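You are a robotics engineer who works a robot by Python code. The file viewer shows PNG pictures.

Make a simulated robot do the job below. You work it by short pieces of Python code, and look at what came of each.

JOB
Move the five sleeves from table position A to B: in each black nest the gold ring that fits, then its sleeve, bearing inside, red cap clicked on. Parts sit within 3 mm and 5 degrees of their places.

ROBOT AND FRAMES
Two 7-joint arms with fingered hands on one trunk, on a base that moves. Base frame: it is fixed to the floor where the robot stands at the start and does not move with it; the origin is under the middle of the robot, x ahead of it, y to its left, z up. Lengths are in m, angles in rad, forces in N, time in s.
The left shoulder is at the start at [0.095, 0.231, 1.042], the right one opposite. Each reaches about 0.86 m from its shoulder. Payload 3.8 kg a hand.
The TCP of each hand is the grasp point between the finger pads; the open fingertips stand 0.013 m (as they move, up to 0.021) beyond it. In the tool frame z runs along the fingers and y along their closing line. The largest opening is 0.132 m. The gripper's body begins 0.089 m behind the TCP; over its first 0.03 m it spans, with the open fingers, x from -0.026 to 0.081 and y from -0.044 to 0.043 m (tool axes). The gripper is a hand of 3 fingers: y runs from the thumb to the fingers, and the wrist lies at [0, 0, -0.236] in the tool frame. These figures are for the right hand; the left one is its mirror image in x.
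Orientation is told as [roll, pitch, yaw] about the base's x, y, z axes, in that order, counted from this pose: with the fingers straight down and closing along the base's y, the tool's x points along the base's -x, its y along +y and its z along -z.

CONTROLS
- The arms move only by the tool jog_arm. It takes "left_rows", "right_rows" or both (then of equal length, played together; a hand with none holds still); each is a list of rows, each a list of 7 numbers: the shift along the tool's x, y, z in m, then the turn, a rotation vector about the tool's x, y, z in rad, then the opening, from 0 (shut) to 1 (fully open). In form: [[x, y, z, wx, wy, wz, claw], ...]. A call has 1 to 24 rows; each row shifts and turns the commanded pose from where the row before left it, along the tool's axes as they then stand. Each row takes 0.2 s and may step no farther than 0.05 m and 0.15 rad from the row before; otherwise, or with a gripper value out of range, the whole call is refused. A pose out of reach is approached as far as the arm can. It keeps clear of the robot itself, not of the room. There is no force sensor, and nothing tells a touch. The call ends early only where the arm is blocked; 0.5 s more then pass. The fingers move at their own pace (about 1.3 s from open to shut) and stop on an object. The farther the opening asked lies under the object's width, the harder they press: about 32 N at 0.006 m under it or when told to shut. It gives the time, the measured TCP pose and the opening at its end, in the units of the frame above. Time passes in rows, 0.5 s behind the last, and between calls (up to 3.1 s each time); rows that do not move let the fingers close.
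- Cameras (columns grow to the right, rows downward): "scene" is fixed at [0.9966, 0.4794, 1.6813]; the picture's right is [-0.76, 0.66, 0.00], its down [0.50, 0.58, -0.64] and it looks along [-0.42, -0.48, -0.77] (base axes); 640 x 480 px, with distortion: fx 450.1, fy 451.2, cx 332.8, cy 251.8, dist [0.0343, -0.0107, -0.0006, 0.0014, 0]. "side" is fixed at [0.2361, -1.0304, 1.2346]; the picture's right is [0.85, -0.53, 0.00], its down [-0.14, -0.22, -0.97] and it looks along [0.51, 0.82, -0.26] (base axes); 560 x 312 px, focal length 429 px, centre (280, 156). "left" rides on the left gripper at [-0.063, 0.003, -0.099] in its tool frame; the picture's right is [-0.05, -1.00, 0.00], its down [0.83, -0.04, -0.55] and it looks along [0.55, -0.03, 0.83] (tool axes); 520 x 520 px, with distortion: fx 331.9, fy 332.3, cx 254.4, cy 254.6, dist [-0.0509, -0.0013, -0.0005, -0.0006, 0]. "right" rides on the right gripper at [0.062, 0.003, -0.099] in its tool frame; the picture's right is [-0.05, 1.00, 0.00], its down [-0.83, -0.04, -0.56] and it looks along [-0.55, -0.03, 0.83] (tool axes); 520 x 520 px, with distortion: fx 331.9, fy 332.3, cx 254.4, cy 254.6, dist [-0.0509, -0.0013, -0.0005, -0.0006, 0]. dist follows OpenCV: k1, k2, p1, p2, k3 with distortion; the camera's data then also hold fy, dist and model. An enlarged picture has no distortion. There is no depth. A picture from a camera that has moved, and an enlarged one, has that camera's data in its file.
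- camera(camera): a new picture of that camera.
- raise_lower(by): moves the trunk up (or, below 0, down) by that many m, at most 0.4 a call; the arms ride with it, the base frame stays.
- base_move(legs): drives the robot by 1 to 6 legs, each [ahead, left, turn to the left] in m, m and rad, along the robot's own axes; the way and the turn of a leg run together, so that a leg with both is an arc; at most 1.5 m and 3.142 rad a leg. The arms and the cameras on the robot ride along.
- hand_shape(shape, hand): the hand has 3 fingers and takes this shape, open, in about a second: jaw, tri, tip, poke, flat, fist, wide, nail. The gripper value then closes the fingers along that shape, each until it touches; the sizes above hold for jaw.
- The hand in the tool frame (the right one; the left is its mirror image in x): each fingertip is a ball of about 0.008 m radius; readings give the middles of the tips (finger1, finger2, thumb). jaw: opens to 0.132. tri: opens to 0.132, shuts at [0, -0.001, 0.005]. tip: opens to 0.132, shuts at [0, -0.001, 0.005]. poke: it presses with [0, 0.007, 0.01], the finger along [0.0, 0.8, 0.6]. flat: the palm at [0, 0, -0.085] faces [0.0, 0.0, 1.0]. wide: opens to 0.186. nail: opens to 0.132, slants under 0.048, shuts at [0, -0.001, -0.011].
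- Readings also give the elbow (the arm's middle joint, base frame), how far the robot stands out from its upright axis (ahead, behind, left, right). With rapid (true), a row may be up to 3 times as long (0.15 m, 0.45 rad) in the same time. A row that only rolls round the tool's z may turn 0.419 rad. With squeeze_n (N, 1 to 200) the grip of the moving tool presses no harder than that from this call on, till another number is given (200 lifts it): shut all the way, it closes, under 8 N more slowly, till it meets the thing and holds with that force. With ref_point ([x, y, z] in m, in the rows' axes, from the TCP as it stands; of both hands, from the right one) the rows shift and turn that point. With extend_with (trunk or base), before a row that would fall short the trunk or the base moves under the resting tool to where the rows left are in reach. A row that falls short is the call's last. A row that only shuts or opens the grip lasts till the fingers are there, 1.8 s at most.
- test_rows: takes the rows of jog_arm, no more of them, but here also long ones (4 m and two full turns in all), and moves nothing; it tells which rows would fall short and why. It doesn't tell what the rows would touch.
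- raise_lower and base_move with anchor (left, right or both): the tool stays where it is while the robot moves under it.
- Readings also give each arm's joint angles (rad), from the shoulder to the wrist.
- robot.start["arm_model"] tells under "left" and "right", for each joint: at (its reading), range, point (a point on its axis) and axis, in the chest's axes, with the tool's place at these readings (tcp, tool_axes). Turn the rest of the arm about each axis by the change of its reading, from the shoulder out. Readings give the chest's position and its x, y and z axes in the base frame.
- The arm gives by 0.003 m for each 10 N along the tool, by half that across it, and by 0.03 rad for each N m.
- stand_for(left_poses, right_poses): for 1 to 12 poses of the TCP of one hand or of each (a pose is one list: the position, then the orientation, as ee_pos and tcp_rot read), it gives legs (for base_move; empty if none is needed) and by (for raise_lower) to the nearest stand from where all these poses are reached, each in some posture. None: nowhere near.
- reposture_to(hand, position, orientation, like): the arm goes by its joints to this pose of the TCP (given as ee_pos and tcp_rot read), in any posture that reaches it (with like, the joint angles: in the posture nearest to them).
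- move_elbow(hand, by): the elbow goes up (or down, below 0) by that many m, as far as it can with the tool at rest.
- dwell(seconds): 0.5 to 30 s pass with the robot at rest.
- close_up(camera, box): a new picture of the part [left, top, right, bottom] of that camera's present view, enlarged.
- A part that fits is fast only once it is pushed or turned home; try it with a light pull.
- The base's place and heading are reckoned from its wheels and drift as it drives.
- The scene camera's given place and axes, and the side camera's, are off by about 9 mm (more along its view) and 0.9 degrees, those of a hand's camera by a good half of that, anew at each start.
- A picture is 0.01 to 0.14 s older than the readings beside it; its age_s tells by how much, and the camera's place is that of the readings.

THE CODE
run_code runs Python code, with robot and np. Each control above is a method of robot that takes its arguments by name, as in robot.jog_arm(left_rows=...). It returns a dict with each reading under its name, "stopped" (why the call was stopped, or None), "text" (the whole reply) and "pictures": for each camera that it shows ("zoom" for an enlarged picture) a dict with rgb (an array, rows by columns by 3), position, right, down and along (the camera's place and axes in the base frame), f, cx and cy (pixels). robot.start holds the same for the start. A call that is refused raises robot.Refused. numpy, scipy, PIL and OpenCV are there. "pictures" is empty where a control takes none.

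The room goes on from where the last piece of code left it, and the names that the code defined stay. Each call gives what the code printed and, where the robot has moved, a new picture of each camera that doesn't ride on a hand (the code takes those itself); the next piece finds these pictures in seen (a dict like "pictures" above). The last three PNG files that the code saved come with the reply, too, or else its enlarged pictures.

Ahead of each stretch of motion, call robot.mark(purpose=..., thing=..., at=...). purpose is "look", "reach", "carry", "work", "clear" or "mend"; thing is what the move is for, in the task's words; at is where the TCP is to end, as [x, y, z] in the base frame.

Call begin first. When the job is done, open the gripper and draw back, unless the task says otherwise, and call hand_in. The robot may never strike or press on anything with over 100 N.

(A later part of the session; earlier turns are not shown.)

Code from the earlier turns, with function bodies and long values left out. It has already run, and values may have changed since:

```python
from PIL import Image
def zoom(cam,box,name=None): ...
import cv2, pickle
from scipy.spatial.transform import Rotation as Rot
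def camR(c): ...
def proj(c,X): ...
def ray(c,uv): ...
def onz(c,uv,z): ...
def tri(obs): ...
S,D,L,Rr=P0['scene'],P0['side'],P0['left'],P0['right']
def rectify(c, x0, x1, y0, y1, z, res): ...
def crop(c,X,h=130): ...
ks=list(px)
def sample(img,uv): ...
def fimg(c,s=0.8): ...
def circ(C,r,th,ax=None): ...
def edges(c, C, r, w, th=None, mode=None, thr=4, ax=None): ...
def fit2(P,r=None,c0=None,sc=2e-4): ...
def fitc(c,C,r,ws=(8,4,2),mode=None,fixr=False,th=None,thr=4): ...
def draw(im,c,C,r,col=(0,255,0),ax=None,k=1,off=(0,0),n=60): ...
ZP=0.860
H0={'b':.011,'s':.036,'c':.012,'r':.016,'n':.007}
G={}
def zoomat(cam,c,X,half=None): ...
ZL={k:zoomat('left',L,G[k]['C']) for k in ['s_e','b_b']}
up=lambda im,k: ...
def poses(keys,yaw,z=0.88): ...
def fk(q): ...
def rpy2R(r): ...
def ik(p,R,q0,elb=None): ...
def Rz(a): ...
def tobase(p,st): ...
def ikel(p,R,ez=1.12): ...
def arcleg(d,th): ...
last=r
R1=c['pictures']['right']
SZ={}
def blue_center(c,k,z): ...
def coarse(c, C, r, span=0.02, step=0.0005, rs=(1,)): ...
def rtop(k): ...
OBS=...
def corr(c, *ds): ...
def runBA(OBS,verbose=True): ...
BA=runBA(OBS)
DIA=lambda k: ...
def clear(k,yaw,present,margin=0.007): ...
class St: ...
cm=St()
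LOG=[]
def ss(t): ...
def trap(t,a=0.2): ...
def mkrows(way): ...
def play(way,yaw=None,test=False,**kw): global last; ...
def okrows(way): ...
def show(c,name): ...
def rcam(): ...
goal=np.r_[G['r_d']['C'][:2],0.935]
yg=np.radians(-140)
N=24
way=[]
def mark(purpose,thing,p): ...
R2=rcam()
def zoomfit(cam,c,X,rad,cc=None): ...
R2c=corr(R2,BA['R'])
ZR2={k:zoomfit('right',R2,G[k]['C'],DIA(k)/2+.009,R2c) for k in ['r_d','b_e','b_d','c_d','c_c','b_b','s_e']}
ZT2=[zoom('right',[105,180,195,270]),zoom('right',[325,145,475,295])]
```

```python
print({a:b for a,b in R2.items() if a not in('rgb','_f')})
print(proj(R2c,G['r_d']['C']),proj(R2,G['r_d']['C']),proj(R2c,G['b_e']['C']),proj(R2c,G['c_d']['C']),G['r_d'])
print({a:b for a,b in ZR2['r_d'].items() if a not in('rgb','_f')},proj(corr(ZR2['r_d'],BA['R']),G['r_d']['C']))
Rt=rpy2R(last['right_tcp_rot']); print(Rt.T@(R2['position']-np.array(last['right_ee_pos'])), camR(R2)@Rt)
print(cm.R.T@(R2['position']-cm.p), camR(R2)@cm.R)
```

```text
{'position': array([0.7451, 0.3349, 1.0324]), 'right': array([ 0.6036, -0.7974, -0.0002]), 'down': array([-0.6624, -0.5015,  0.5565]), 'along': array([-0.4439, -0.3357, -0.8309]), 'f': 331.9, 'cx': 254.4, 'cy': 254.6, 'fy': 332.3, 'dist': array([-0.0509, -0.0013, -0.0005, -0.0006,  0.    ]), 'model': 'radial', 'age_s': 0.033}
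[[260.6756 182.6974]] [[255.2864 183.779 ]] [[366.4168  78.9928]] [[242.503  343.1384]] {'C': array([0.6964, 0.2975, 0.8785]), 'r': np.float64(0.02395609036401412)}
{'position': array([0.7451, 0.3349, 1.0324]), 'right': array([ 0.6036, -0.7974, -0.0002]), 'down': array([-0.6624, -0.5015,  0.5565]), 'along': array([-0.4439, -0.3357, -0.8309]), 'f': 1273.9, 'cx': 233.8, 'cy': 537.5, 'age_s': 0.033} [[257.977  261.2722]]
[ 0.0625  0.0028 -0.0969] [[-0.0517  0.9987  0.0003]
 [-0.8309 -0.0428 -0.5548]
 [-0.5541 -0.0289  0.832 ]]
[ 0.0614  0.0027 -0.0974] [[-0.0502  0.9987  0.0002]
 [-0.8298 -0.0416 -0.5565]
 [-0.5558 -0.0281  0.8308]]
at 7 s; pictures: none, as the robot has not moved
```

```python
tips=np.array(last['right_fingertips']); TW=cm.p+tips@cm.R.T
print('nominal',proj(R2,TW),'corr',proj(R2c,TW))
Sc=corr(S,BA['S']); Dc=corr(D,BA['D'])
zs=zoomat('scene',Sc,[0.6964,0.2975,0.94]); zd=zoomat('side',Dc,[0.6964,0.2975,0.94])
ims=[]
for z,d in ((zs,BA['S']),(zd,BA['D']),(R2,BA['R'])):
    im=z['rgb'].copy(); cc=corr(z,d)
    for p in proj(cc,TW): cv2.circle(im,(int(p[0]),int(p[1])),3,(255,0,255),-1)
    for k in ks:
        if (G[k]['C']-cc['position'])@camR(cc)[2]>0.1 and np.linalg.norm(G[k]['C']-cm.p)<0.25: draw(im,cc,G[k]['C'],DIA(k)/2)
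    ims.append(im)
for im,n in zip(ims,'abc'): Image.fromarray(up(im,1.5)).save(n+'.png')
```

```text
nominal [[368.2306 201.9594]
 [360.0976 261.2286]
 [144.1046 244.1319]] corr [[372.9112 200.2504]
 [365.3089 258.3732]
 [153.526  244.3082]]
at 7 s; pictures: a.png, b.png, c.png
```

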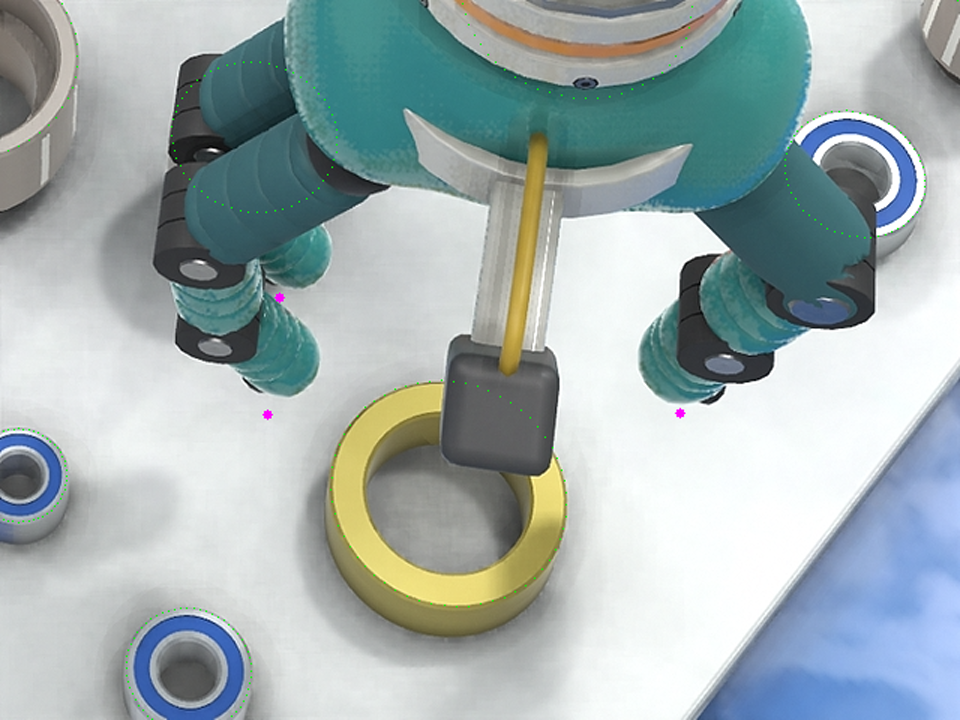

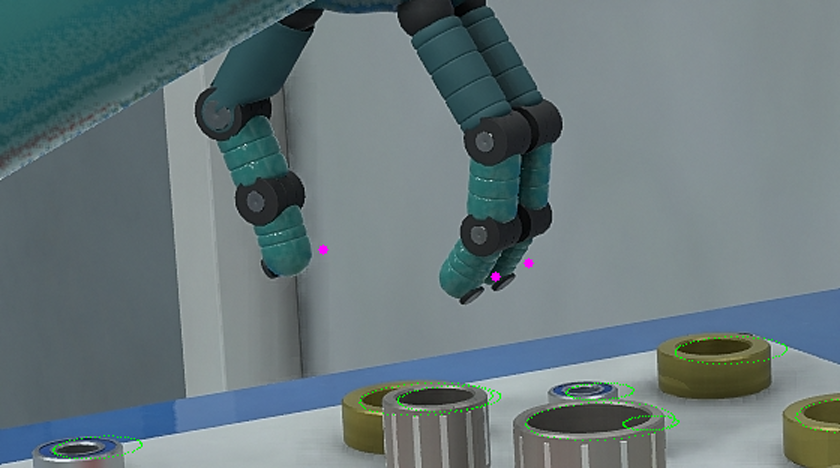

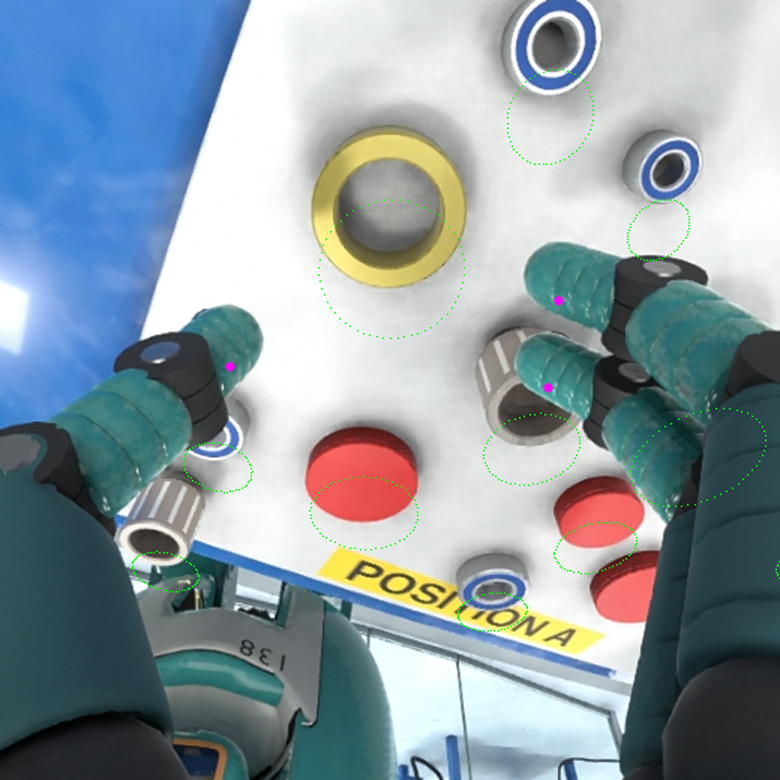

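```python
def ball_edges(c,uv,rp,a0,a1,w=14):
    # silhouette points of a green fingertip; angles in picture axes (deg, y down)
    th=np.radians(np.linspace(a0,a1,30)); n=np.c_[np.cos(th),np.sin(th)]
    s=np.arange(rp-w,rp+w,.25); q=np.array(uv)+n[:,None]*s[None,:,None]
    v=sample(fimg(c),q); g=np.gradient(v[...,0],axis=1); i=g.argmax(1)
    return np.array(uv)+n*s[i][:,None]
BALL=[]
def addball(c,tip,uv,rp,a0,a1,w,kind='tool'):
    e=ball_edges(c,uv,rp,a0,a1,w); BALL.append(dict(c=c,tip=np.array(tip),e=e,kind=kind))
    im=c['rgb'].copy()
    for p in e: cv2.circle(im,(int(p[0]),int(p[1])),1,(255,0,255),-1)
    return im
i1=addball(ZT2[0],tips[2],(270,272),138,-110,30,18)
i2=addball(ZT2[1],tips[0],(158,143),77,110,265,12)
i3=addball(ZT2[1],tips[1],(126,333),66,120,260,8)
i4=addball(zs,TW[0],(193,243),21,-30,95,6,'S'); i5=addball(zs,TW[1],(200,172),20,-10,100,6,'S'); i6=addball(zs,TW[2],(448,248),21,90,210,6,'S')
i7=addball(zd,TW[2],(209,151),17,-10,100,5,'D'); i8=addball(zd,TW[0],(326,168),15,100,220,5,'D')
Image.fromarray(np.hstack([i1,np.where(i3!=ZT2[1]['rgb'],i3,i2)])).save('a.png')
def merge(base,*ii):
    o=base.copy()
    for i in ii: o=np.where(i!=base,i,o)
    return o
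Image.fromarray(up(merge(zs['rgb'],i4,i5,i6),1.5)).save('b.png'); Image.fromarray(up(merge(zd['rgb'],i7,i8),1.5)).save('c.png')
pxR2={'r_d':(259,139),'b_e':(368,30),'b_d':(444,113),'c_d':(241,320),'c_c':(401,345),'b_b':(330,393),'s_e':(103,361)}
for k,uv in pxR2.items():
    X=onz(R2,uv,G[k]['C'][2])[0]
    c=zoomfit('right',R2,X,DIA(k)/2+.008); ZR2[k]=c
    if k[0]=='b':
        C=coarse(c,X,[DIA(k)*.44],span=.003,step=.0002); o=fitc(c,C,DIA(k)*.44,ws=(10,4,2),mode=(1,0.3,-0.5))
    else:
        C=coarse(c,X,[rtop(k)],span=.003,step=.0002); o=fitc(c,C,rtop(k),ws=(8,4,2))
    C,r_,res,e=o; print(k,np.round((C-G[k]['C'])[:2]*1000,1),'D %.2f res %.2f'%(2000*r_,1000*res),len(e))
    OBS.append(dict(view='R2',k=k,c=c,C=C,r=r_,e=e,uv=proj(c,C)[0]))
```

```text
r_d [16.1 10. ] D 46.47 res 0.05 109
b_e [15.  11.2] D 21.66 res 0.02 111
b_d [15.8 12.2] D 17.40 res 0.02 120
c_d [21.9 11. ] D 50.75 res 0.09 79
c_c [21.6 14.8] D 40.24 res 0.08 119
b_b [24.1 13.9] D 33.41 res 0.10 120
s_e [23.   7.3] D 29.49 res 0.04 103
at 7 s; pictures: a.png, b.png, c.png
```

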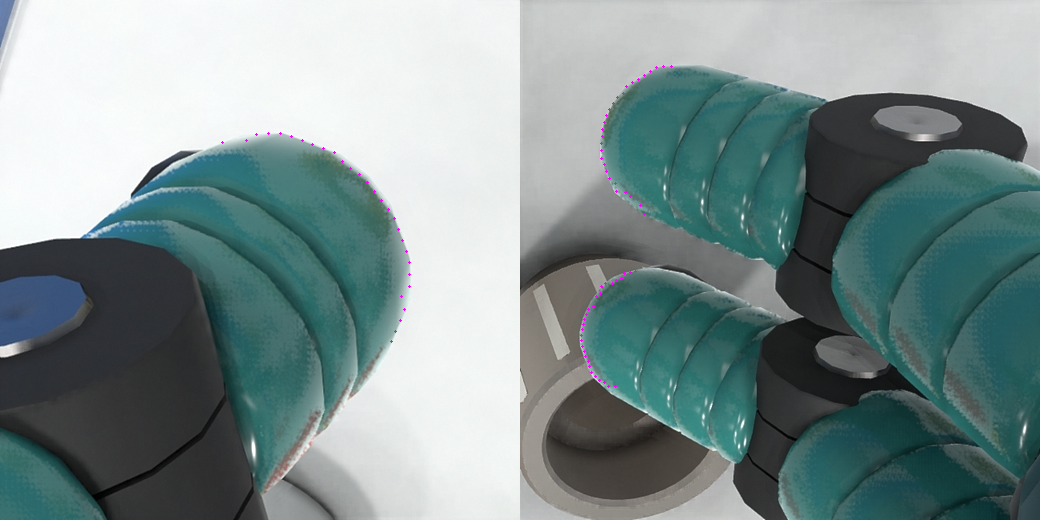

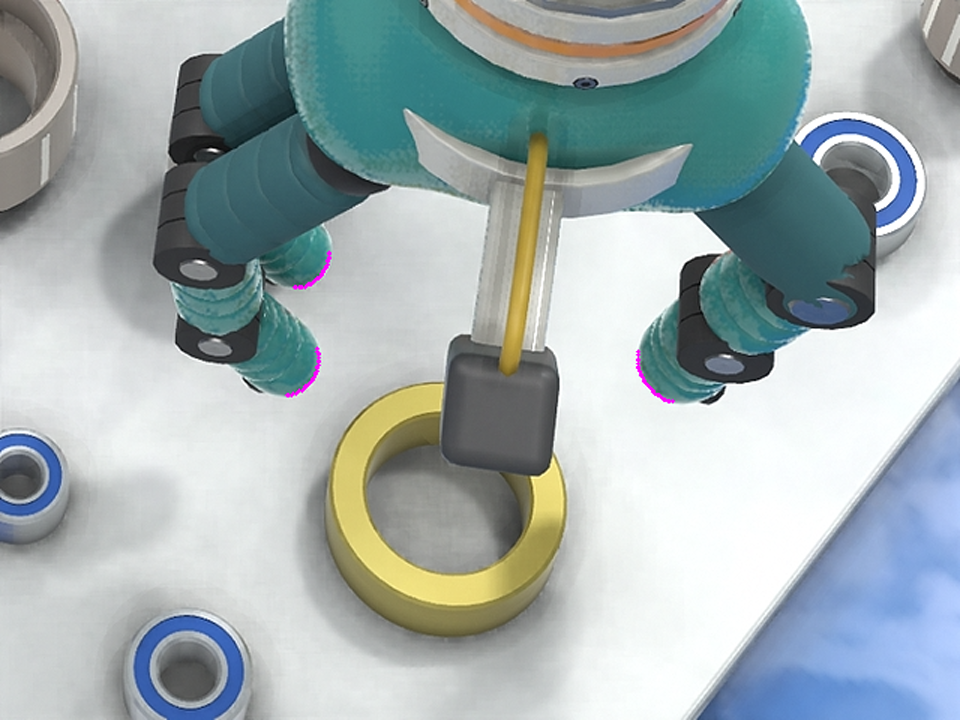

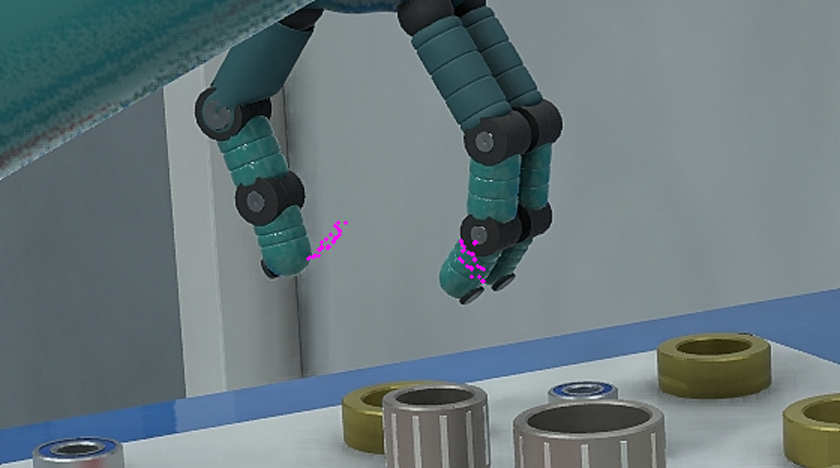

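```python
BALL=BALL[:6]
for b,t in zip(BALL[3:],(tips[0],tips[1],tips[2])): b['tip']=np.array(t)
i7=addball(zd,tips[2],(192.7,168.7),15,-10,100,4,'D'); i8=addball(zd,tips[0],(307,186),14,110,210,4,'D')
for b in BALL: b['view']='R2'
Image.fromarray(up(merge(zd['rgb'],i7,i8),1.5)).save('c.png')
def strip(c): return {a:b for a,b in c.items() if a not in('rgb','_f')}
VW={'R0':(strip(Rr),robot.start),'R1':(strip(R1),{'right_ee_pos':[0.4688,0.1905,1.1035],'right_tcp_rot':[0,0,0.474]}),'R2':(strip(R2),last)}
MN_p=np.array([0.0624,0.0031,-0.0975]); MN_R=camR(dict(right=[-.0515,.9987,0],down=[-.8303,-.043,-.5557],along=[-.555,-.0283,.8314]))
def mount(d): return MN_p+d[:3], Rot.from_rotvec(d[3:]).as_matrix().T@MN_R
def toolprior(c,rd):
    # mean of the TCP reading and the camera's given place
    Ra=rpy2R(rd['right_tcp_rot']); Rb=camR(c).T@MN_R
    R=Rot.from_matrix([Ra,Rb]).mean(weights=[1,2]).as_matrix()
    return (np.array(rd['right_ee_pos'])+c['position']-R@MN_p)/2,R
from scipy.optimize import least_squares
def runBA(OBS,verbose=True,init=None):
    hv=sorted({o['view'] for o in OBS if o['view'][0]=='R'})
    idx={}; x0=[]; sg=[]
    def add(n,v,s):
        idx[n]=slice(len(x0),len(x0)+len(v)); x0.extend(v); sg.extend(s)
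    add('S',[0]*6,[.01]*3+[.015]*3); add('D',[0]*6,[.01]*3+[.015]*3); add('L0',[0]*6,[.006]*3+[.01]*3); add('M',[0]*6,[.006]*3+[.01]*3)
    for v in hv: add(v,[0]*6,[.0006]*3+[.001]*3)
    add('base0',[0]*3,[.005,.005,.01]); add('rb',[.008],[.0005])
    for t in 'bscrn': add('z'+t,[ZP+H0[t]],[.01])
    for k in ks: add(k,list(G[k]['C'][:2]),[.05]*2)
    x0=np.array(x0,float); sg=np.array(sg); TP={v:toolprior(*VW[v]) for v in hv}
    def tool(x,v):
        d=x[idx[v]]; return TP[v][0]+d[:3],Rot.from_rotvec(d[3:]).as_matrix()@TP[v][1]
    def camof(x,v):
        if v[0]=='R':
            p,R=tool(x,v); mp,mR=mount(x[idx['M']]); p,R=p+R@mp,mR@R.T
        else:
            c=corr({'S':S,'D':D,'L0':L}[v],x[idx[v]]); p,R=c['position'],camR(c)
        if v in('R0','L0'):
            b=x[idx['base0']]; Q=Rz(b[2]); p=Q@p+[b[0],b[1],0]; R=R@Q.T
        return p,R
    for b in BALL:
        c=b['c']; d=np.c_[(b['e']-[c['cx'],c['cy']])/c['f'],np.ones(len(b['e']))]; b['d']=(d/np.linalg.norm(d,axis=1)[:,None])[::3]
    def f(x):
        out=[]; cache={v:camof(x,v) for v in hv+['S','D','L0']}
        for o in OBS:
            p,R=cache[o['view']]; c=o['c']
            Y=R@(np.r_[x[idx[o['k']]],x[idx['z'+o['k'][0]]]]-p)
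            s=o.get('s',.00008 if o['k'][0]=='b' else .0002)
            out.append((Y[:2]/Y[2]-(o['uv']-[c['cx'],c['cy']])/c['f'])*Y[2]/s)
        for b in BALL:
            tp,tR=tool(x,b['view']); p,R=cache[b['view'] if b['kind']=='tool' else b['kind']]
            Y=R@(tp+tR@b['tip']-p); out.append((np.linalg.norm(np.cross(b['d'],Y),axis=1)-x[idx['rb']])/.0007)
        return np.r_[np.concatenate(out),(x-x0)/sg]
    xi=x0.copy()
    if init:
        for n in idx:
            if n in init: xi[idx[n]]=init[n]
    o=least_squares(f,xi,x_scale=sg,loss='soft_l1',f_scale=2); x=o.x
    cov=np.linalg.inv(o.jac.T@o.jac); sd=np.sqrt(np.diag(cov))
    if verbose:
        for n in idx:
            if n not in ks or n in('r_d','n_1','n_5'): print(n,x[idx[n]],'+-',sd[idx[n]])
        rr=o.fun[:2*len(OBS)].reshape(-1,2); print('rms',rr.std(),[(ob['view'],ob['k'],np.round(a,1)) for ob,a in zip(OBS,rr) if abs(a).max()>2.5])
        print('balls mm',np.round(.7*o.fun[2*len(OBS):-len(x)].reshape(-1,10),1))
    out={n:x[idx[n]] for n in idx}; out['tool']={v:tool(x,v) for v in hv}; return out
BA=runBA(OBS)
print(BA['tool']['R2'][0]-cm.p)
```

```text
S [ 0.0111  0.0141 -0.0039 -0.0001 -0.0158 -0.0064] +- [0.0016 0.0015 0.0026 0.0012 0.0019 0.002 ]
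D [-0.0005  0.0498  0.0436  0.0301 -0.0002  0.0192] +- [0.0035 0.004  0.0048 0.0027 0.0027 0.003 ]
L0 [-0.004  -0.0077  0.0053  0.0022 -0.0047 -0.0072] +- [0.003  0.0027 0.0027 0.0093 0.008  0.0055]
M [-0.0062 -0.0032  0.0042 -0.0099 -0.0032 -0.0005] +- [0.0005 0.0003 0.0012 0.0009 0.0015 0.0021]
R0 [ 0.     -0.0001 -0.0001 -0.0002 -0.0007  0.    ] +- [0.0006 0.0006 0.0005 0.0008 0.0008 0.001 ]
R1 [-0.0004  0.     -0.     -0.0002  0.0002 -0.0001] +- [0.0006 0.0005 0.0004 0.0008 0.0008 0.0008]
R2 [ 0.0002 -0.0001  0.0004  0.0005 -0.     -0.0001] +- [0.0006 0.0006 0.0005 0.0009 0.0009 0.0008]
base0 [ 0.0051 -0.0007  0.008 ] +- [0.0013 0.0014 0.0013]
rb [0.011] +- [0.0004]
zb [0.8676] +- [0.0011]
zs [0.8911] +- [0.0011]
zc [0.8672] +- [0.0011]
zr [0.8711] +- [0.0011]
zn [0.8615] +- [0.0011]
r_d [0.7036 0.3043] +- [0.0006 0.0006]
n_1 [ 0.7359 -0.1944] +- [0.0013 0.0014]
n_5 [ 0.7855 -0.543 ] +- [0.0021 0.0023]
rms 1.1235597157846098 [('D', 's_a', array([  3. , -10.3])), ('D', 'r_a', array([-3.3,  0.5])), ('R2', 'c_d', array([-0. ,  3.2]))]
balls mm [[-0.8 -0.3  0.1  0.1 -0.1 -0.3 -0.4 -0.7 -1.1 -1.8]
 [-3.9 -2.8 -1.2 -0.6 -0.1  0.3  0.4  0.  -0.1 -0.4]
 [-3.7 -2.2 -1.2 -0.4  0.4  0.8  0.8  1.2  1.2  1.3]
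 [-2.4 -1.7 -1.4 -1.1 -0.8 -0.6 -0.6 -0.4 -0.3 -0.3]
 [-1.2 -0.5 -0.2  0.1  0.5  0.6  0.9  1.   1.1  0.9]
 [-0.1  0.1  0.  -0.1 -0.2 -0.3 -0.6 -0.9 -1.1 -1.8]
 [ 6.1  6.   5.2  4.2  3.5  2.3  1.3  0.2 -1.1 -2.3]
 [ 0.3  0.8  1.4  1.6  2.2  2.4  2.6  2.5  2.4  2.2]]
[-0.0008 -0.0008  0.0007]
at 7 s; pictures: c.png
```

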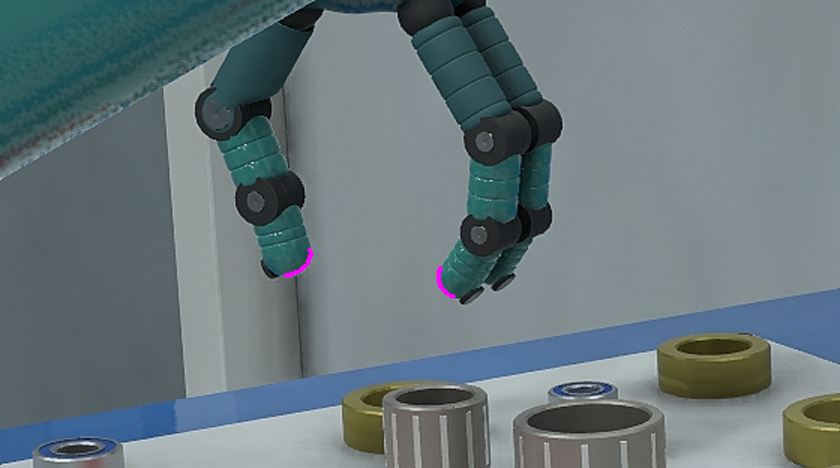

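```python
BALL[7]['tip']=tips[1]
OBS=[o for o in OBS if not(o['view']=='D' and o['k'] in('s_a',))]
BA=runBA(OBS)
print(BA['tool']['R2'][0]-cm.p)
```

```text
S [ 0.0067  0.009  -0.0112 -0.0001 -0.0109 -0.002 ] +- [0.0016 0.0013 0.0024 0.0012 0.0018 0.0019]
D [ 0.0071  0.0023  0.0222 -0.0027 -0.006  -0.0099] +- [0.0034 0.0028 0.0039 0.0018 0.0025 0.002 ]
L0 [-0.0049 -0.0059 -0.0014  0.004  -0.0057 -0.0002] +- [0.003  0.0027 0.0026 0.0093 0.0079 0.0054]
M [-0.0057 -0.0022 -0.0027 -0.0103 -0.0068  0.0047] +- [0.0004 0.0002 0.0008 0.0008 0.0015 0.002 ]
R0 [-0.     -0.0001 -0.0001  0.0001 -0.0005  0.0001] +- [0.0006 0.0006 0.0005 0.0008 0.0008 0.001 ]
R1 [-0.0007  0.0002  0.0001 -0.0001  0.0003  0.0001] +- [0.0006 0.0005 0.0004 0.0008 0.0008 0.0008]
R2 [ 0.0005 -0.0003 -0.     -0.0001 -0.0002 -0.0002] +- [0.0006 0.0006 0.0005 0.0008 0.0009 0.0008]
base0 [ 0.0025 -0.0005  0.0081] +- [0.0013 0.0014 0.0013]
rb [0.0085] +- [0.0002]
zb [0.8737] +- [0.0008]
zs [0.8974] +- [0.0008]
zc [0.8733] +- [0.0008]
zr [0.8773] +- [0.0008]
zn [0.8676] +- [0.0008]
r_d [0.7044 0.3038] +- [0.0006 0.0006]
n_1 [ 0.7336 -0.1966] +- [0.0012 0.0013]
n_5 [ 0.7812 -0.5462] +- [0.002  0.0023]
rms 0.4977331257773885 [('R2', 'c_d', array([-0. ,  3.6]))]
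balls mm [[-0.4 -0.2 -0.  -0.1 -0.2 -0.2  0.1  0.3  0.4  0.4]
 [-0.6 -0.3  0.5  0.4  0.2  0.1 -0.1 -0.7 -0.9 -1. ]
 [-1.1 -0.2 -0.   0.   0.3  0.2 -0.2 -0.  -0.2 -0.1]
 [-0.1  0.1  0.1  0.   0.  -0.1 -0.3 -0.4 -0.5 -0.6]
 [ 0.1  0.4  0.5  0.5  0.7  0.6  0.7  0.7  0.7  0.4]
 [-0.1  0.2  0.2  0.2  0.2  0.3  0.2  0.2  0.4  0. ]
 [-0.6 -0.1 -0.2 -0.2  0.1  0.   0.3  0.3  0.5  0.9]
 [-1.1 -0.8 -0.6 -0.5 -0.1  0.   0.2  0.2  0.2  0.3]]
[-0.0006 -0.0009  0.0003]
at 7 s; pictures: none, as the robot has not moved
```

```python
for k in ks: G[k]['C']=np.r_[BA[k],BA['z'+k[0]]]
def withpose(c,tool):
    p,R=tool; mp,mR=mount(BA['M']); o=dict(c); o['position']=p+R@mp; o['right'],o['down'],o['along']=mR@R.T; return o
def unwrap(c,C,r0,r1,res=0.00004,n=720,ax=None):
    th=np.linspace(0,2*np.pi,n,endpoint=False); rr=np.arange(r0,r1,res)
    P=np.concatenate([circ(C,r,th,ax) for r in rr]); uv=proj(c,P).astype(np.float32).reshape(len(rr),n,2)
    return cv2.remap(c['rgb'],uv[...,0],uv[...,1],cv2.INTER_CUBIC),rr
def unw_show(c,C,r0,r1,ax=None):
    im,rr=unwrap(c,C,r0,r1,n=1000,ax=ax); im=im.copy()
    for m in range(int(np.ceil(r0*1000)),int(r1*1000)+1):
        y=int(round((m/1000-r0)/0.00004)); im[y:y+1,::8]=(255,0,255); cv2.putText(im,str(m),(2,y),0,.4,(0,0,255))
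    return im
c=withpose(ZR2['r_d'],BA['tool']['R2'])
c2=withpose(ZR2['b_e'],BA['tool']['R2'])
Image.fromarray(np.vstack([unw_show(c,G['r_d']['C'],0.011,0.027),unw_show(c2,G['b_e']['C'],0.003,0.016)])).save('a.png')
Image.fromarray(up(c['rgb'],2)).save('b.png')
```

```text
at 7 s; pictures: a.png, b.png
```

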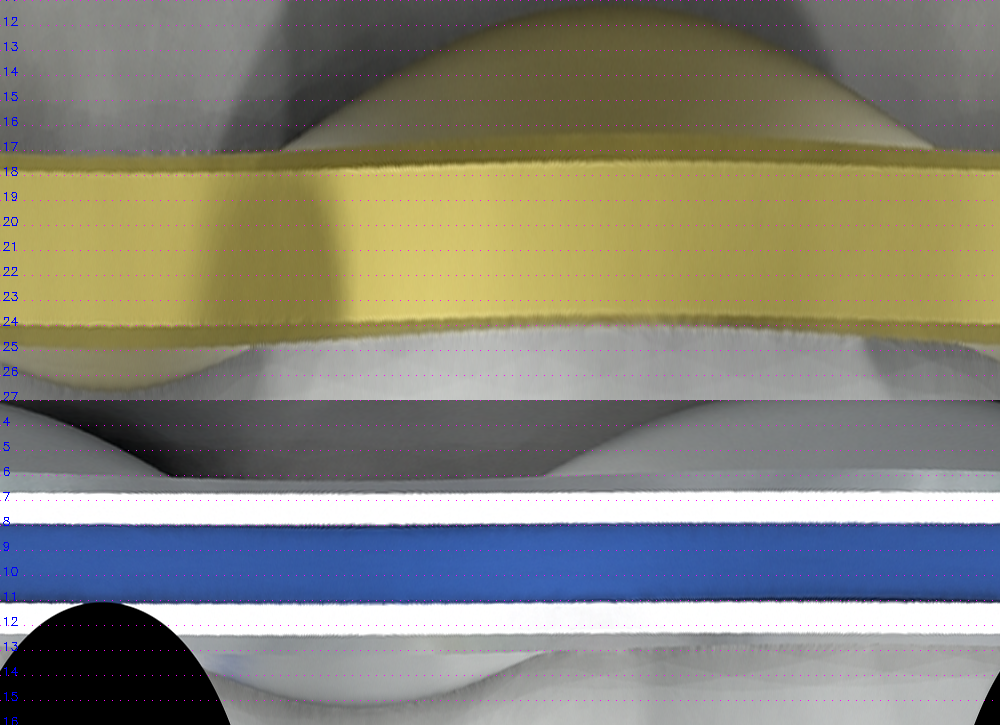

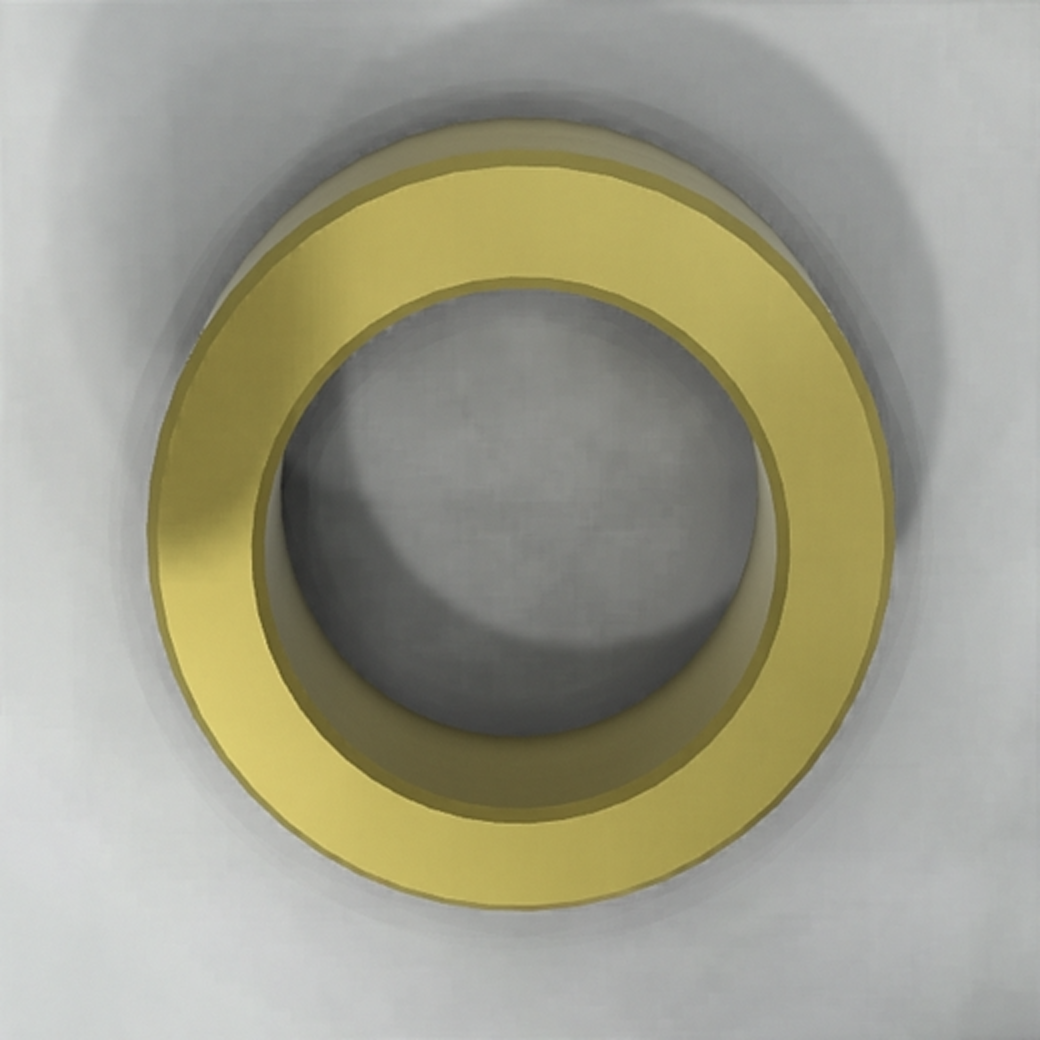

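```python
def dirs(c,e):
    d=np.c_[(e-[c['cx'],c['cy']])/c['f'],np.ones(len(e))]; return d
def multi(c,C,rs,ws,fix=False,th=None,modes=None,thr=2.5):
    # concentric horizontal circles at the height of C; ws in mm
    C=np.array(C,float); rs=list(rs); dep=(C-c['position'])@camR(c)[2]; pxmm=c['f']/dep/1000
    for w in ws:
        E=[edges(c,C,r,max(w*pxmm,1.5),th,None if modes is None else modes[i],thr) for i,r in enumerate(rs)]
        P=[onz(c,e,C[2]) for e in E]
        def f(x): return np.concatenate([np.linalg.norm(p[:,:2]-x[:2],axis=1)-(rs[i]*x[2] if fix else x[2+i]) for i,p in enumerate(P)])
        o=least_squares(f,np.r_[C[:2],[1.] if fix else rs],loss='cauchy',f_scale=5e-5,x_scale=1e-3 if not fix else [1e-3,1e-3,.05])
        C[:2]=o.x[:2]; rs=[r*o.x[2] for r in rs] if fix else list(o.x[2:])
    return C,rs,np.median(abs(o.fun)),E
c=withpose(ZR2['r_d'],BA['tool']['R2'])
o=multi(c,G['r_d']['C'],[.01765,.02385],(.45,.3,.2)); print('ring',o[0],np.array(o[1])*1000,o[2]*1000)
for ob in OBS:
    if ob['view']=='R2' and ob['k']=='r_d': ob['uv']=proj(c,o[0])[0]; ob['s']=.00006
Cr=o[0]
# inner bottom edge -> height
az=np.arctan2(*(Cr-c['position'])[[1,0]])
for h in (.014,.015,.016):
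    e=edges(c,Cr-[0,0,h],.0168,6,az+np.linspace(-.8,.8,40),mode=(1,1,-2),thr=1); P=onz(c,e,Cr[2]-h); print(h,len(e),np.median(np.linalg.norm((P-Cr)[:,:2],axis=1))*1000)
for ob in OBS:
    v=ob['view']
    if v[0]=='R': cc=withpose(ob['c'],BA['tool'][v])
    else: cc=corr(ob['c'],BA[v])
    if ob['k'][0] in 'bc' and v!='D':
        x,res=fit2(onz(cc,ob['e'],G[ob['k']]['C'][2])); ob['rr']=x[2]
for k in ks:
    if k[0] in 'bc': print(k,SZ[k],[(ob['view'],round(ob['rr']*2000,2)) for ob in OBS if ob['k']==k and 'rr' in ob])
cL=corr(ZL['s_e'],BA['L0']); CL=onz(cL,[ob['uv'] for ob in OBS if ob['view']=='L0' and ob['k']=='s_e'][0],BA['zs'][0])[0]
c3=withpose(ZR2['c_d'],BA['tool']['R2']); c4=withpose(ZR2['s_e'],BA['tool']['R2'])
Image.fromarray(np.vstack([unw_show(cL,CL,0.005,0.018),unw_show(c3,G['c_d']['C'],0.022,0.030),unw_show(c4,G['s_e']['C'],0.008,0.018)])).save('a.png')
Image.fromarray(np.hstack([c3['rgb'],c4['rgb']])).save('b.png')
```

```text
ring [0.7046 0.304  0.8773] [17.6593 23.7948] 0.0030054042051766428
0.014 40 16.456216938510114
0.015 40 16.799999999999986
0.016 40 17.10864814505711
b_a 3 [('S', np.float64(30.76)), ('R0', np.float64(30.75))]
b_b 4 [('S', np.float64(35.14)), ('R0', np.float64(35.14)), ('L0', np.float64(35.07)), ('R1', np.float64(35.13)), ('R2', np.float64(35.11))]
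b_c 2 [('S', np.float64(26.36)), ('R1', np.float64(26.43))]
b_d 0 [('S', np.float64(17.83)), ('R1', np.float64(17.83)), ('R2', np.float64(17.88))]
b_e 1 [('S', np.float64(22.15)), ('R1', np.float64(22.15)), ('R2', np.float64(22.21))]
c_a 4 [('S', np.float64(56.16)), ('R0', np.float64(56.94)), ('R1', np.float64(56.8))]
c_b 2 [('S', np.float64(46.13)), ('R0', np.float64(47.02))]
c_c 1 [('S', np.float64(41.14)), ('R0', np.float64(42.0)), ('R1', np.float64(41.85)), ('R2', np.float64(42.02))]
c_d 3 [('S', np.float64(51.18)), ('R1', np.float64(51.87)), ('R2', np.float64(53.05))]
c_e 0 [('S', np.float64(36.18)), ('R0', np.float64(37.12)), ('R1', np.float64(36.97))]
at 7 s; pictures: a.png, b.png
```

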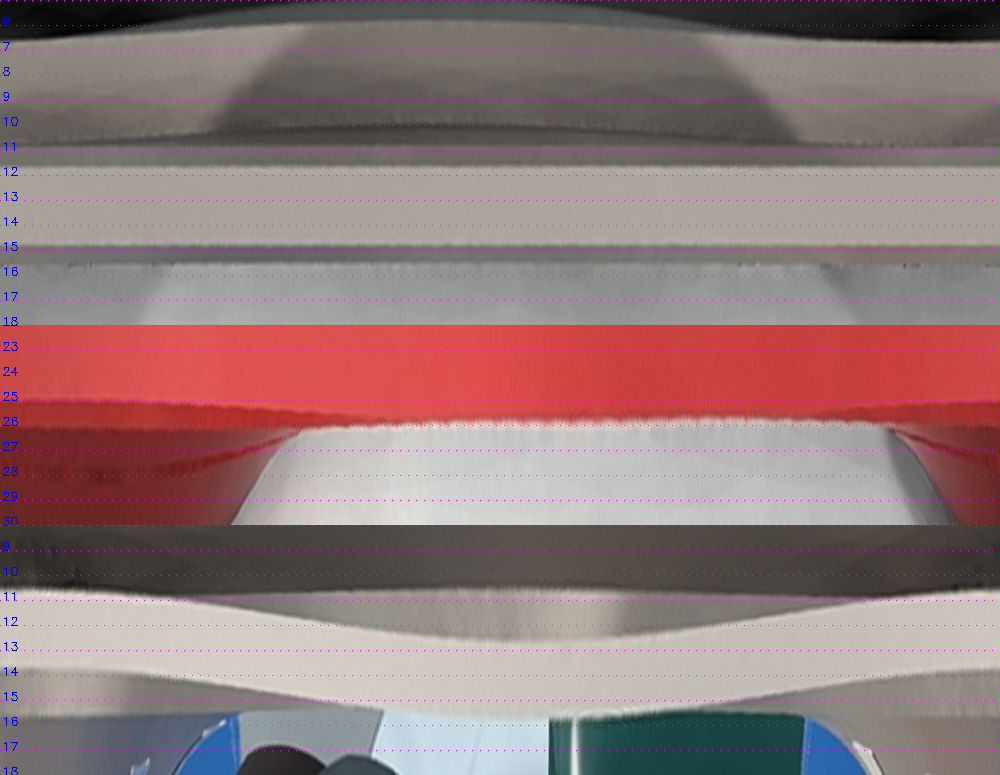

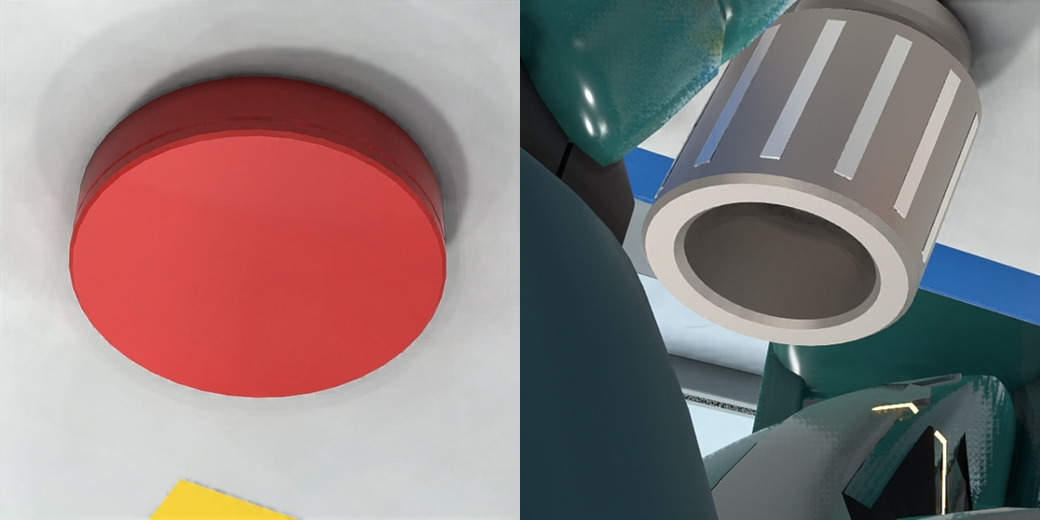

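```python
G['r_d']['C']=Cr.copy()
ZP=BA['zr'][0]-0.016
RAD=lambda k:{'b':.0105,'s':.0156,'c':.0187,'r':.0196,'n':.0250}[k[0]]+.0025*SZ[k]
DIA=lambda k:2*RAD(k)
def gripgeo(k):
    R=RAD(k); yf=np.sqrt((R+.0083)**2-.0122**2); w=(yf-.0083+R)/2; return 2*w,R-w
cm.err=BA['tool']['R2'][0]-cm.p   # actual minus commanded
def down_way(p1,n=4,claw=None,lat=0.6):
    p0=cm.p.copy(); c1=cm.claw if claw is None else claw
    return [(p0+(p1-p0)*np.r_[ss(t/lat),ss(t/lat),ss(t)],cm.R,float(cm.claw+(c1-cm.claw)*ss(t/lat))) for t in np.arange(1,n+1)/n]
w,cy=gripgeo('r_d'); print(w,cy)
tgt=np.r_[Cr[:2],ZP+0.0167]-cm.R[:,1]*cy
mark('reach','gold ring',tgt)
r=play(down_way(tgt-cm.err,5))
R3=rcam(); show(R3,'a.png'); VW['R3']=(strip(R3),last)
```

```text
0.04685437775507792 0.0011728111224610406
t 8.5 stop None cmd [0.7044 0.3058 0.8777] read-cmd mm [-0.5  0.2  0.4] mrad [-1.3  1.5  2.5] w 0.0612 elbow z 1.1378 q [2.353, 0.925, -1.614, 1.532, -1.234, 1.464, -0.728]
  tips [[0.0122, 0.0388, 0.0052], [-0.0123, 0.0391, 0.0052], [0.0005, -0.0401, 0.0033]] chest [0.2147, 0.1497, 1.0269]
at 9 s; pictures: scene, side, a.png
```

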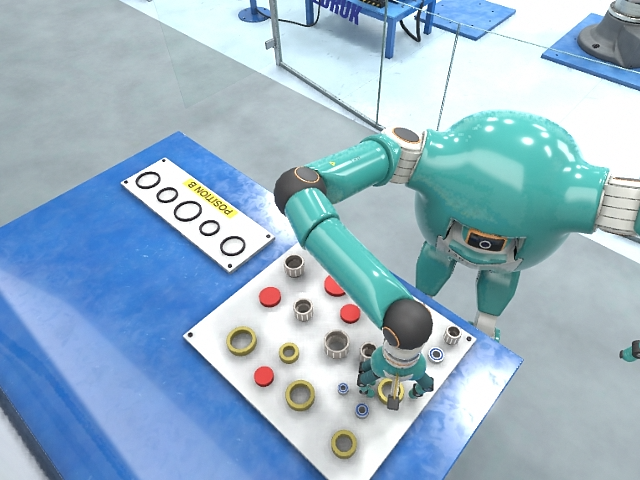

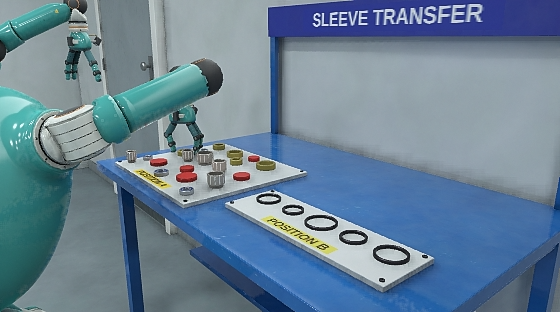

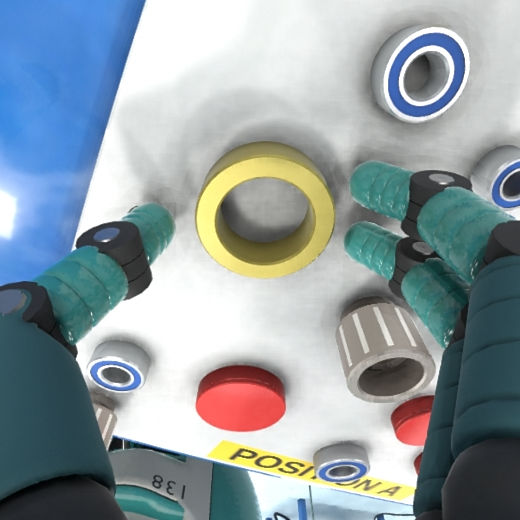

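```python
def axes_of(t): 
    Q=Rot.from_rotvec([t[0],t[1],0]).as_matrix(); return Q[:,0],Q[:,1],Q[:,2]
def CIRC(k):
    i=SZ[k]*.0025
    if k[0]=='r': return [(.01266+i,0),(.01879+i,0)]
    if k[0]=='s': return [(.01165+i,0),(.0148+i,0)]
    if k[0]=='b': return [([.00892,.01109,.01321,.01538,.01757][SZ[k]],0)]
    if k[0]=='c': return [(CAPR+i,0)]
CAPR=.0180
def fit3(c,C,cs,ws=(.6,.3,.2),tilt=(0,0),free=False,th=None,modes=None,thr=2.5,fixz=False):
    x=np.r_[C,tilt].astype(float); dep=(x[:3]-c['position'])@camR(c)[2]; pxmm=c['f']/dep/1000
    for w in ws:
        a=axes_of(x[3:])
        E=[edges(c,x[:3]+a[2]*dz,r,max(w*pxmm,1.5),th[i] if isinstance(th,list) else th,None if modes is None else modes[i],thr,ax=a) for i,(r,dz) in enumerate(cs)]
        Dd=[ray(c,e) if len(e) else np.zeros((0,3)) for e in E]
        sel=[0,1]+([] if fixz else [2])+([3,4] if free else [])
        def f(y):
            z=x.copy(); z[sel]=y; n=axes_of(z[3:])[2]; out=[]
            for d,(r,dz) in zip(Dd,cs):
                Cc=z[:3]+n*dz; t=((Cc-c['position'])@n)/(d@n)
                out.append(np.linalg.norm(c['position']+d*t[:,None]-Cc,axis=1)-r)
            return np.concatenate(out)*1000
        o=least_squares(f,x[sel],loss='cauchy',f_scale=.04,x_scale=np.array([1e-3]*3+[.02]*2)[sel]); x[sel]=o.x
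    return dict(C=x[:3],tilt=x[3:],res=np.median(abs(o.fun)),inl=int((abs(o.fun)<.08).sum()),E=E,c=c,cs=cs)
def overlay(m,im=None):
    c=m['c']; im=c['rgb'].copy() if im is None else im; a=axes_of(m['tilt'])
    for r,dz in m['cs']: draw(im,c,m['C']+a[2]*dz,r,ax=a,n=90)
    return im
def look(k,X,tool,base,span=.003,free=False,pad=.006,**kw):
    cb=withpose(base,tool); c=withpose(zoomfit('right',base,X,RAD(k)+pad,cb),tool)
    cs=CIRC(k); C=coarse(c,X,[r for r,_ in cs],span=span,step=max(span/15,.0001))
    if k[0]=='b': kw['modes']=[(1,.3,-.5)]
    m=fit3(c,C,cs,**kw)
    if free: m=fit3(c,m['C'],cs,free=True,**{**kw,'ws':(.4,.25,.2)})
    m['T']=tool[1].T@(m['C']-tool[0]); m['k']=k
    print(k,'world',np.round(m['C']*1000,2),'tool',np.round(m['T']*1000,2),'tilt deg',np.round(np.degrees(m['tilt']),2),'res %.3f inl %d'%(m['res'],m['inl']))
    return m
tool=toolprior(R3,last); print(tool[0],tgt)
ms=[look(k,G[k]['C'],tool,R3,free=fr) for k,fr in (('r_d',False),('r_d',True),('b_e',False),('b_c',False),('c_d',False),('s_d',False))]
for m in ms: print(m['k'],np.round((m['C']-G[m['k']]['C'])*1000,2))
Image.fromarray(np.vstack([np.hstack([overlay(m) for m in ms[:3]]),np.hstack([overlay(m) for m in ms[3:]])])).save('a.png')
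```

```text
[0.7039 0.3057 0.8783] [0.7038 0.3049 0.878 ]
r_d world [704.37 304.87 877.03] tool [-0.16  0.92  1.31] tilt deg [0. 0.] res 0.020 inl 207
r_d world [704.37 304.87 877.03] tool [-0.17  0.92  1.31] tilt deg [0.   0.02] res 0.020 inl 206
b_e world [769.05 296.27 873.4 ] tool [43.72 49.22  4.86] tilt deg [0. 0.] res 0.004 inl 120
b_c world [584.68 310.71 873.71] tool [-87.85 -80.75   4.79] tilt deg [0. 0.] res 0.006 inl 120
c_d world [597.73 239.8  872.71] tool [-123.61  -18.13    5.81] tilt deg [0. 0.] res 0.022 inl 97
s_d world [687.   226.14 896.9 ] tool [-64.25  49.87 -18.49] tilt deg [0. 0.] res 0.032 inl 176
r_d [-0.2   0.84 -0.25]
r_d [-0.2   0.84 -0.26]
b_e [-0.2   1.04 -0.32]
b_c [ 0.12  0.95 -0.02]
c_d [-0.96  0.29 -0.63]
s_d [-0.2   0.25 -0.47]
at 9 s; pictures: a.png
```

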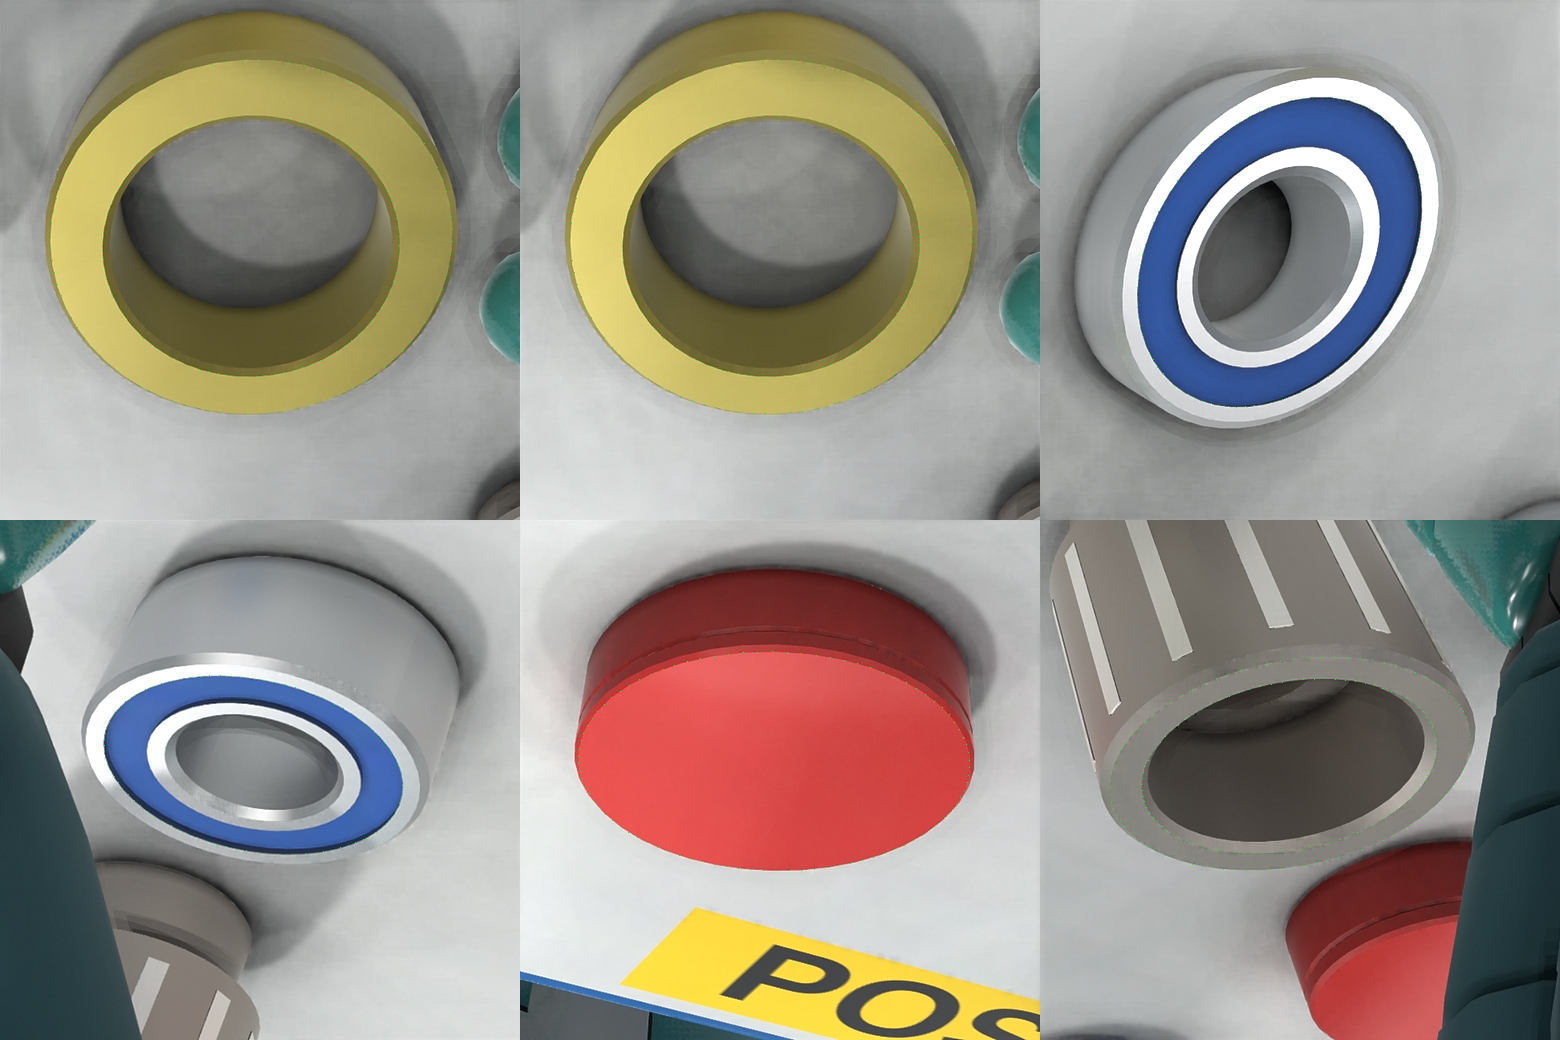

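```python
def shut(n=15): return play([(cm.p.copy(),cm.R,0.0)],squeeze_n=n)
def snap():
    c=rcam(); return c,toolprior(c,last)
mark('reach','gold ring',tgt)
r=shut(15)
c,tool=snap(); m=look('r_d',ms[0]['C'],tool,c,free=True)
Image.fromarray(np.hstack([c['rgb'],overlay(m)])).save('a.png')
```

```text
t 10.1 stop None cmd [0.7044 0.3058 0.8777] read-cmd mm [-0.3  0.1  0.6] mrad [-1.3  1.5  1.5] w 0.0413 elbow z 1.1378 q [2.353, 0.925, -1.613, 1.532, -1.234, 1.464, -0.728]
  tips [[0.0121, 0.0278, 0.0058], [-0.0117, 0.0276, 0.0049], [-0.0004, -0.0285, 0.0045]] chest [0.2147, 0.1497, 1.0268]
r_d world [703.84 305.53 877.01] tool [-0.21 -0.14  1.57] tilt deg [-0.01  0.02] res 0.022 inl 197
at 10 s; pictures: scene, side, a.png
```

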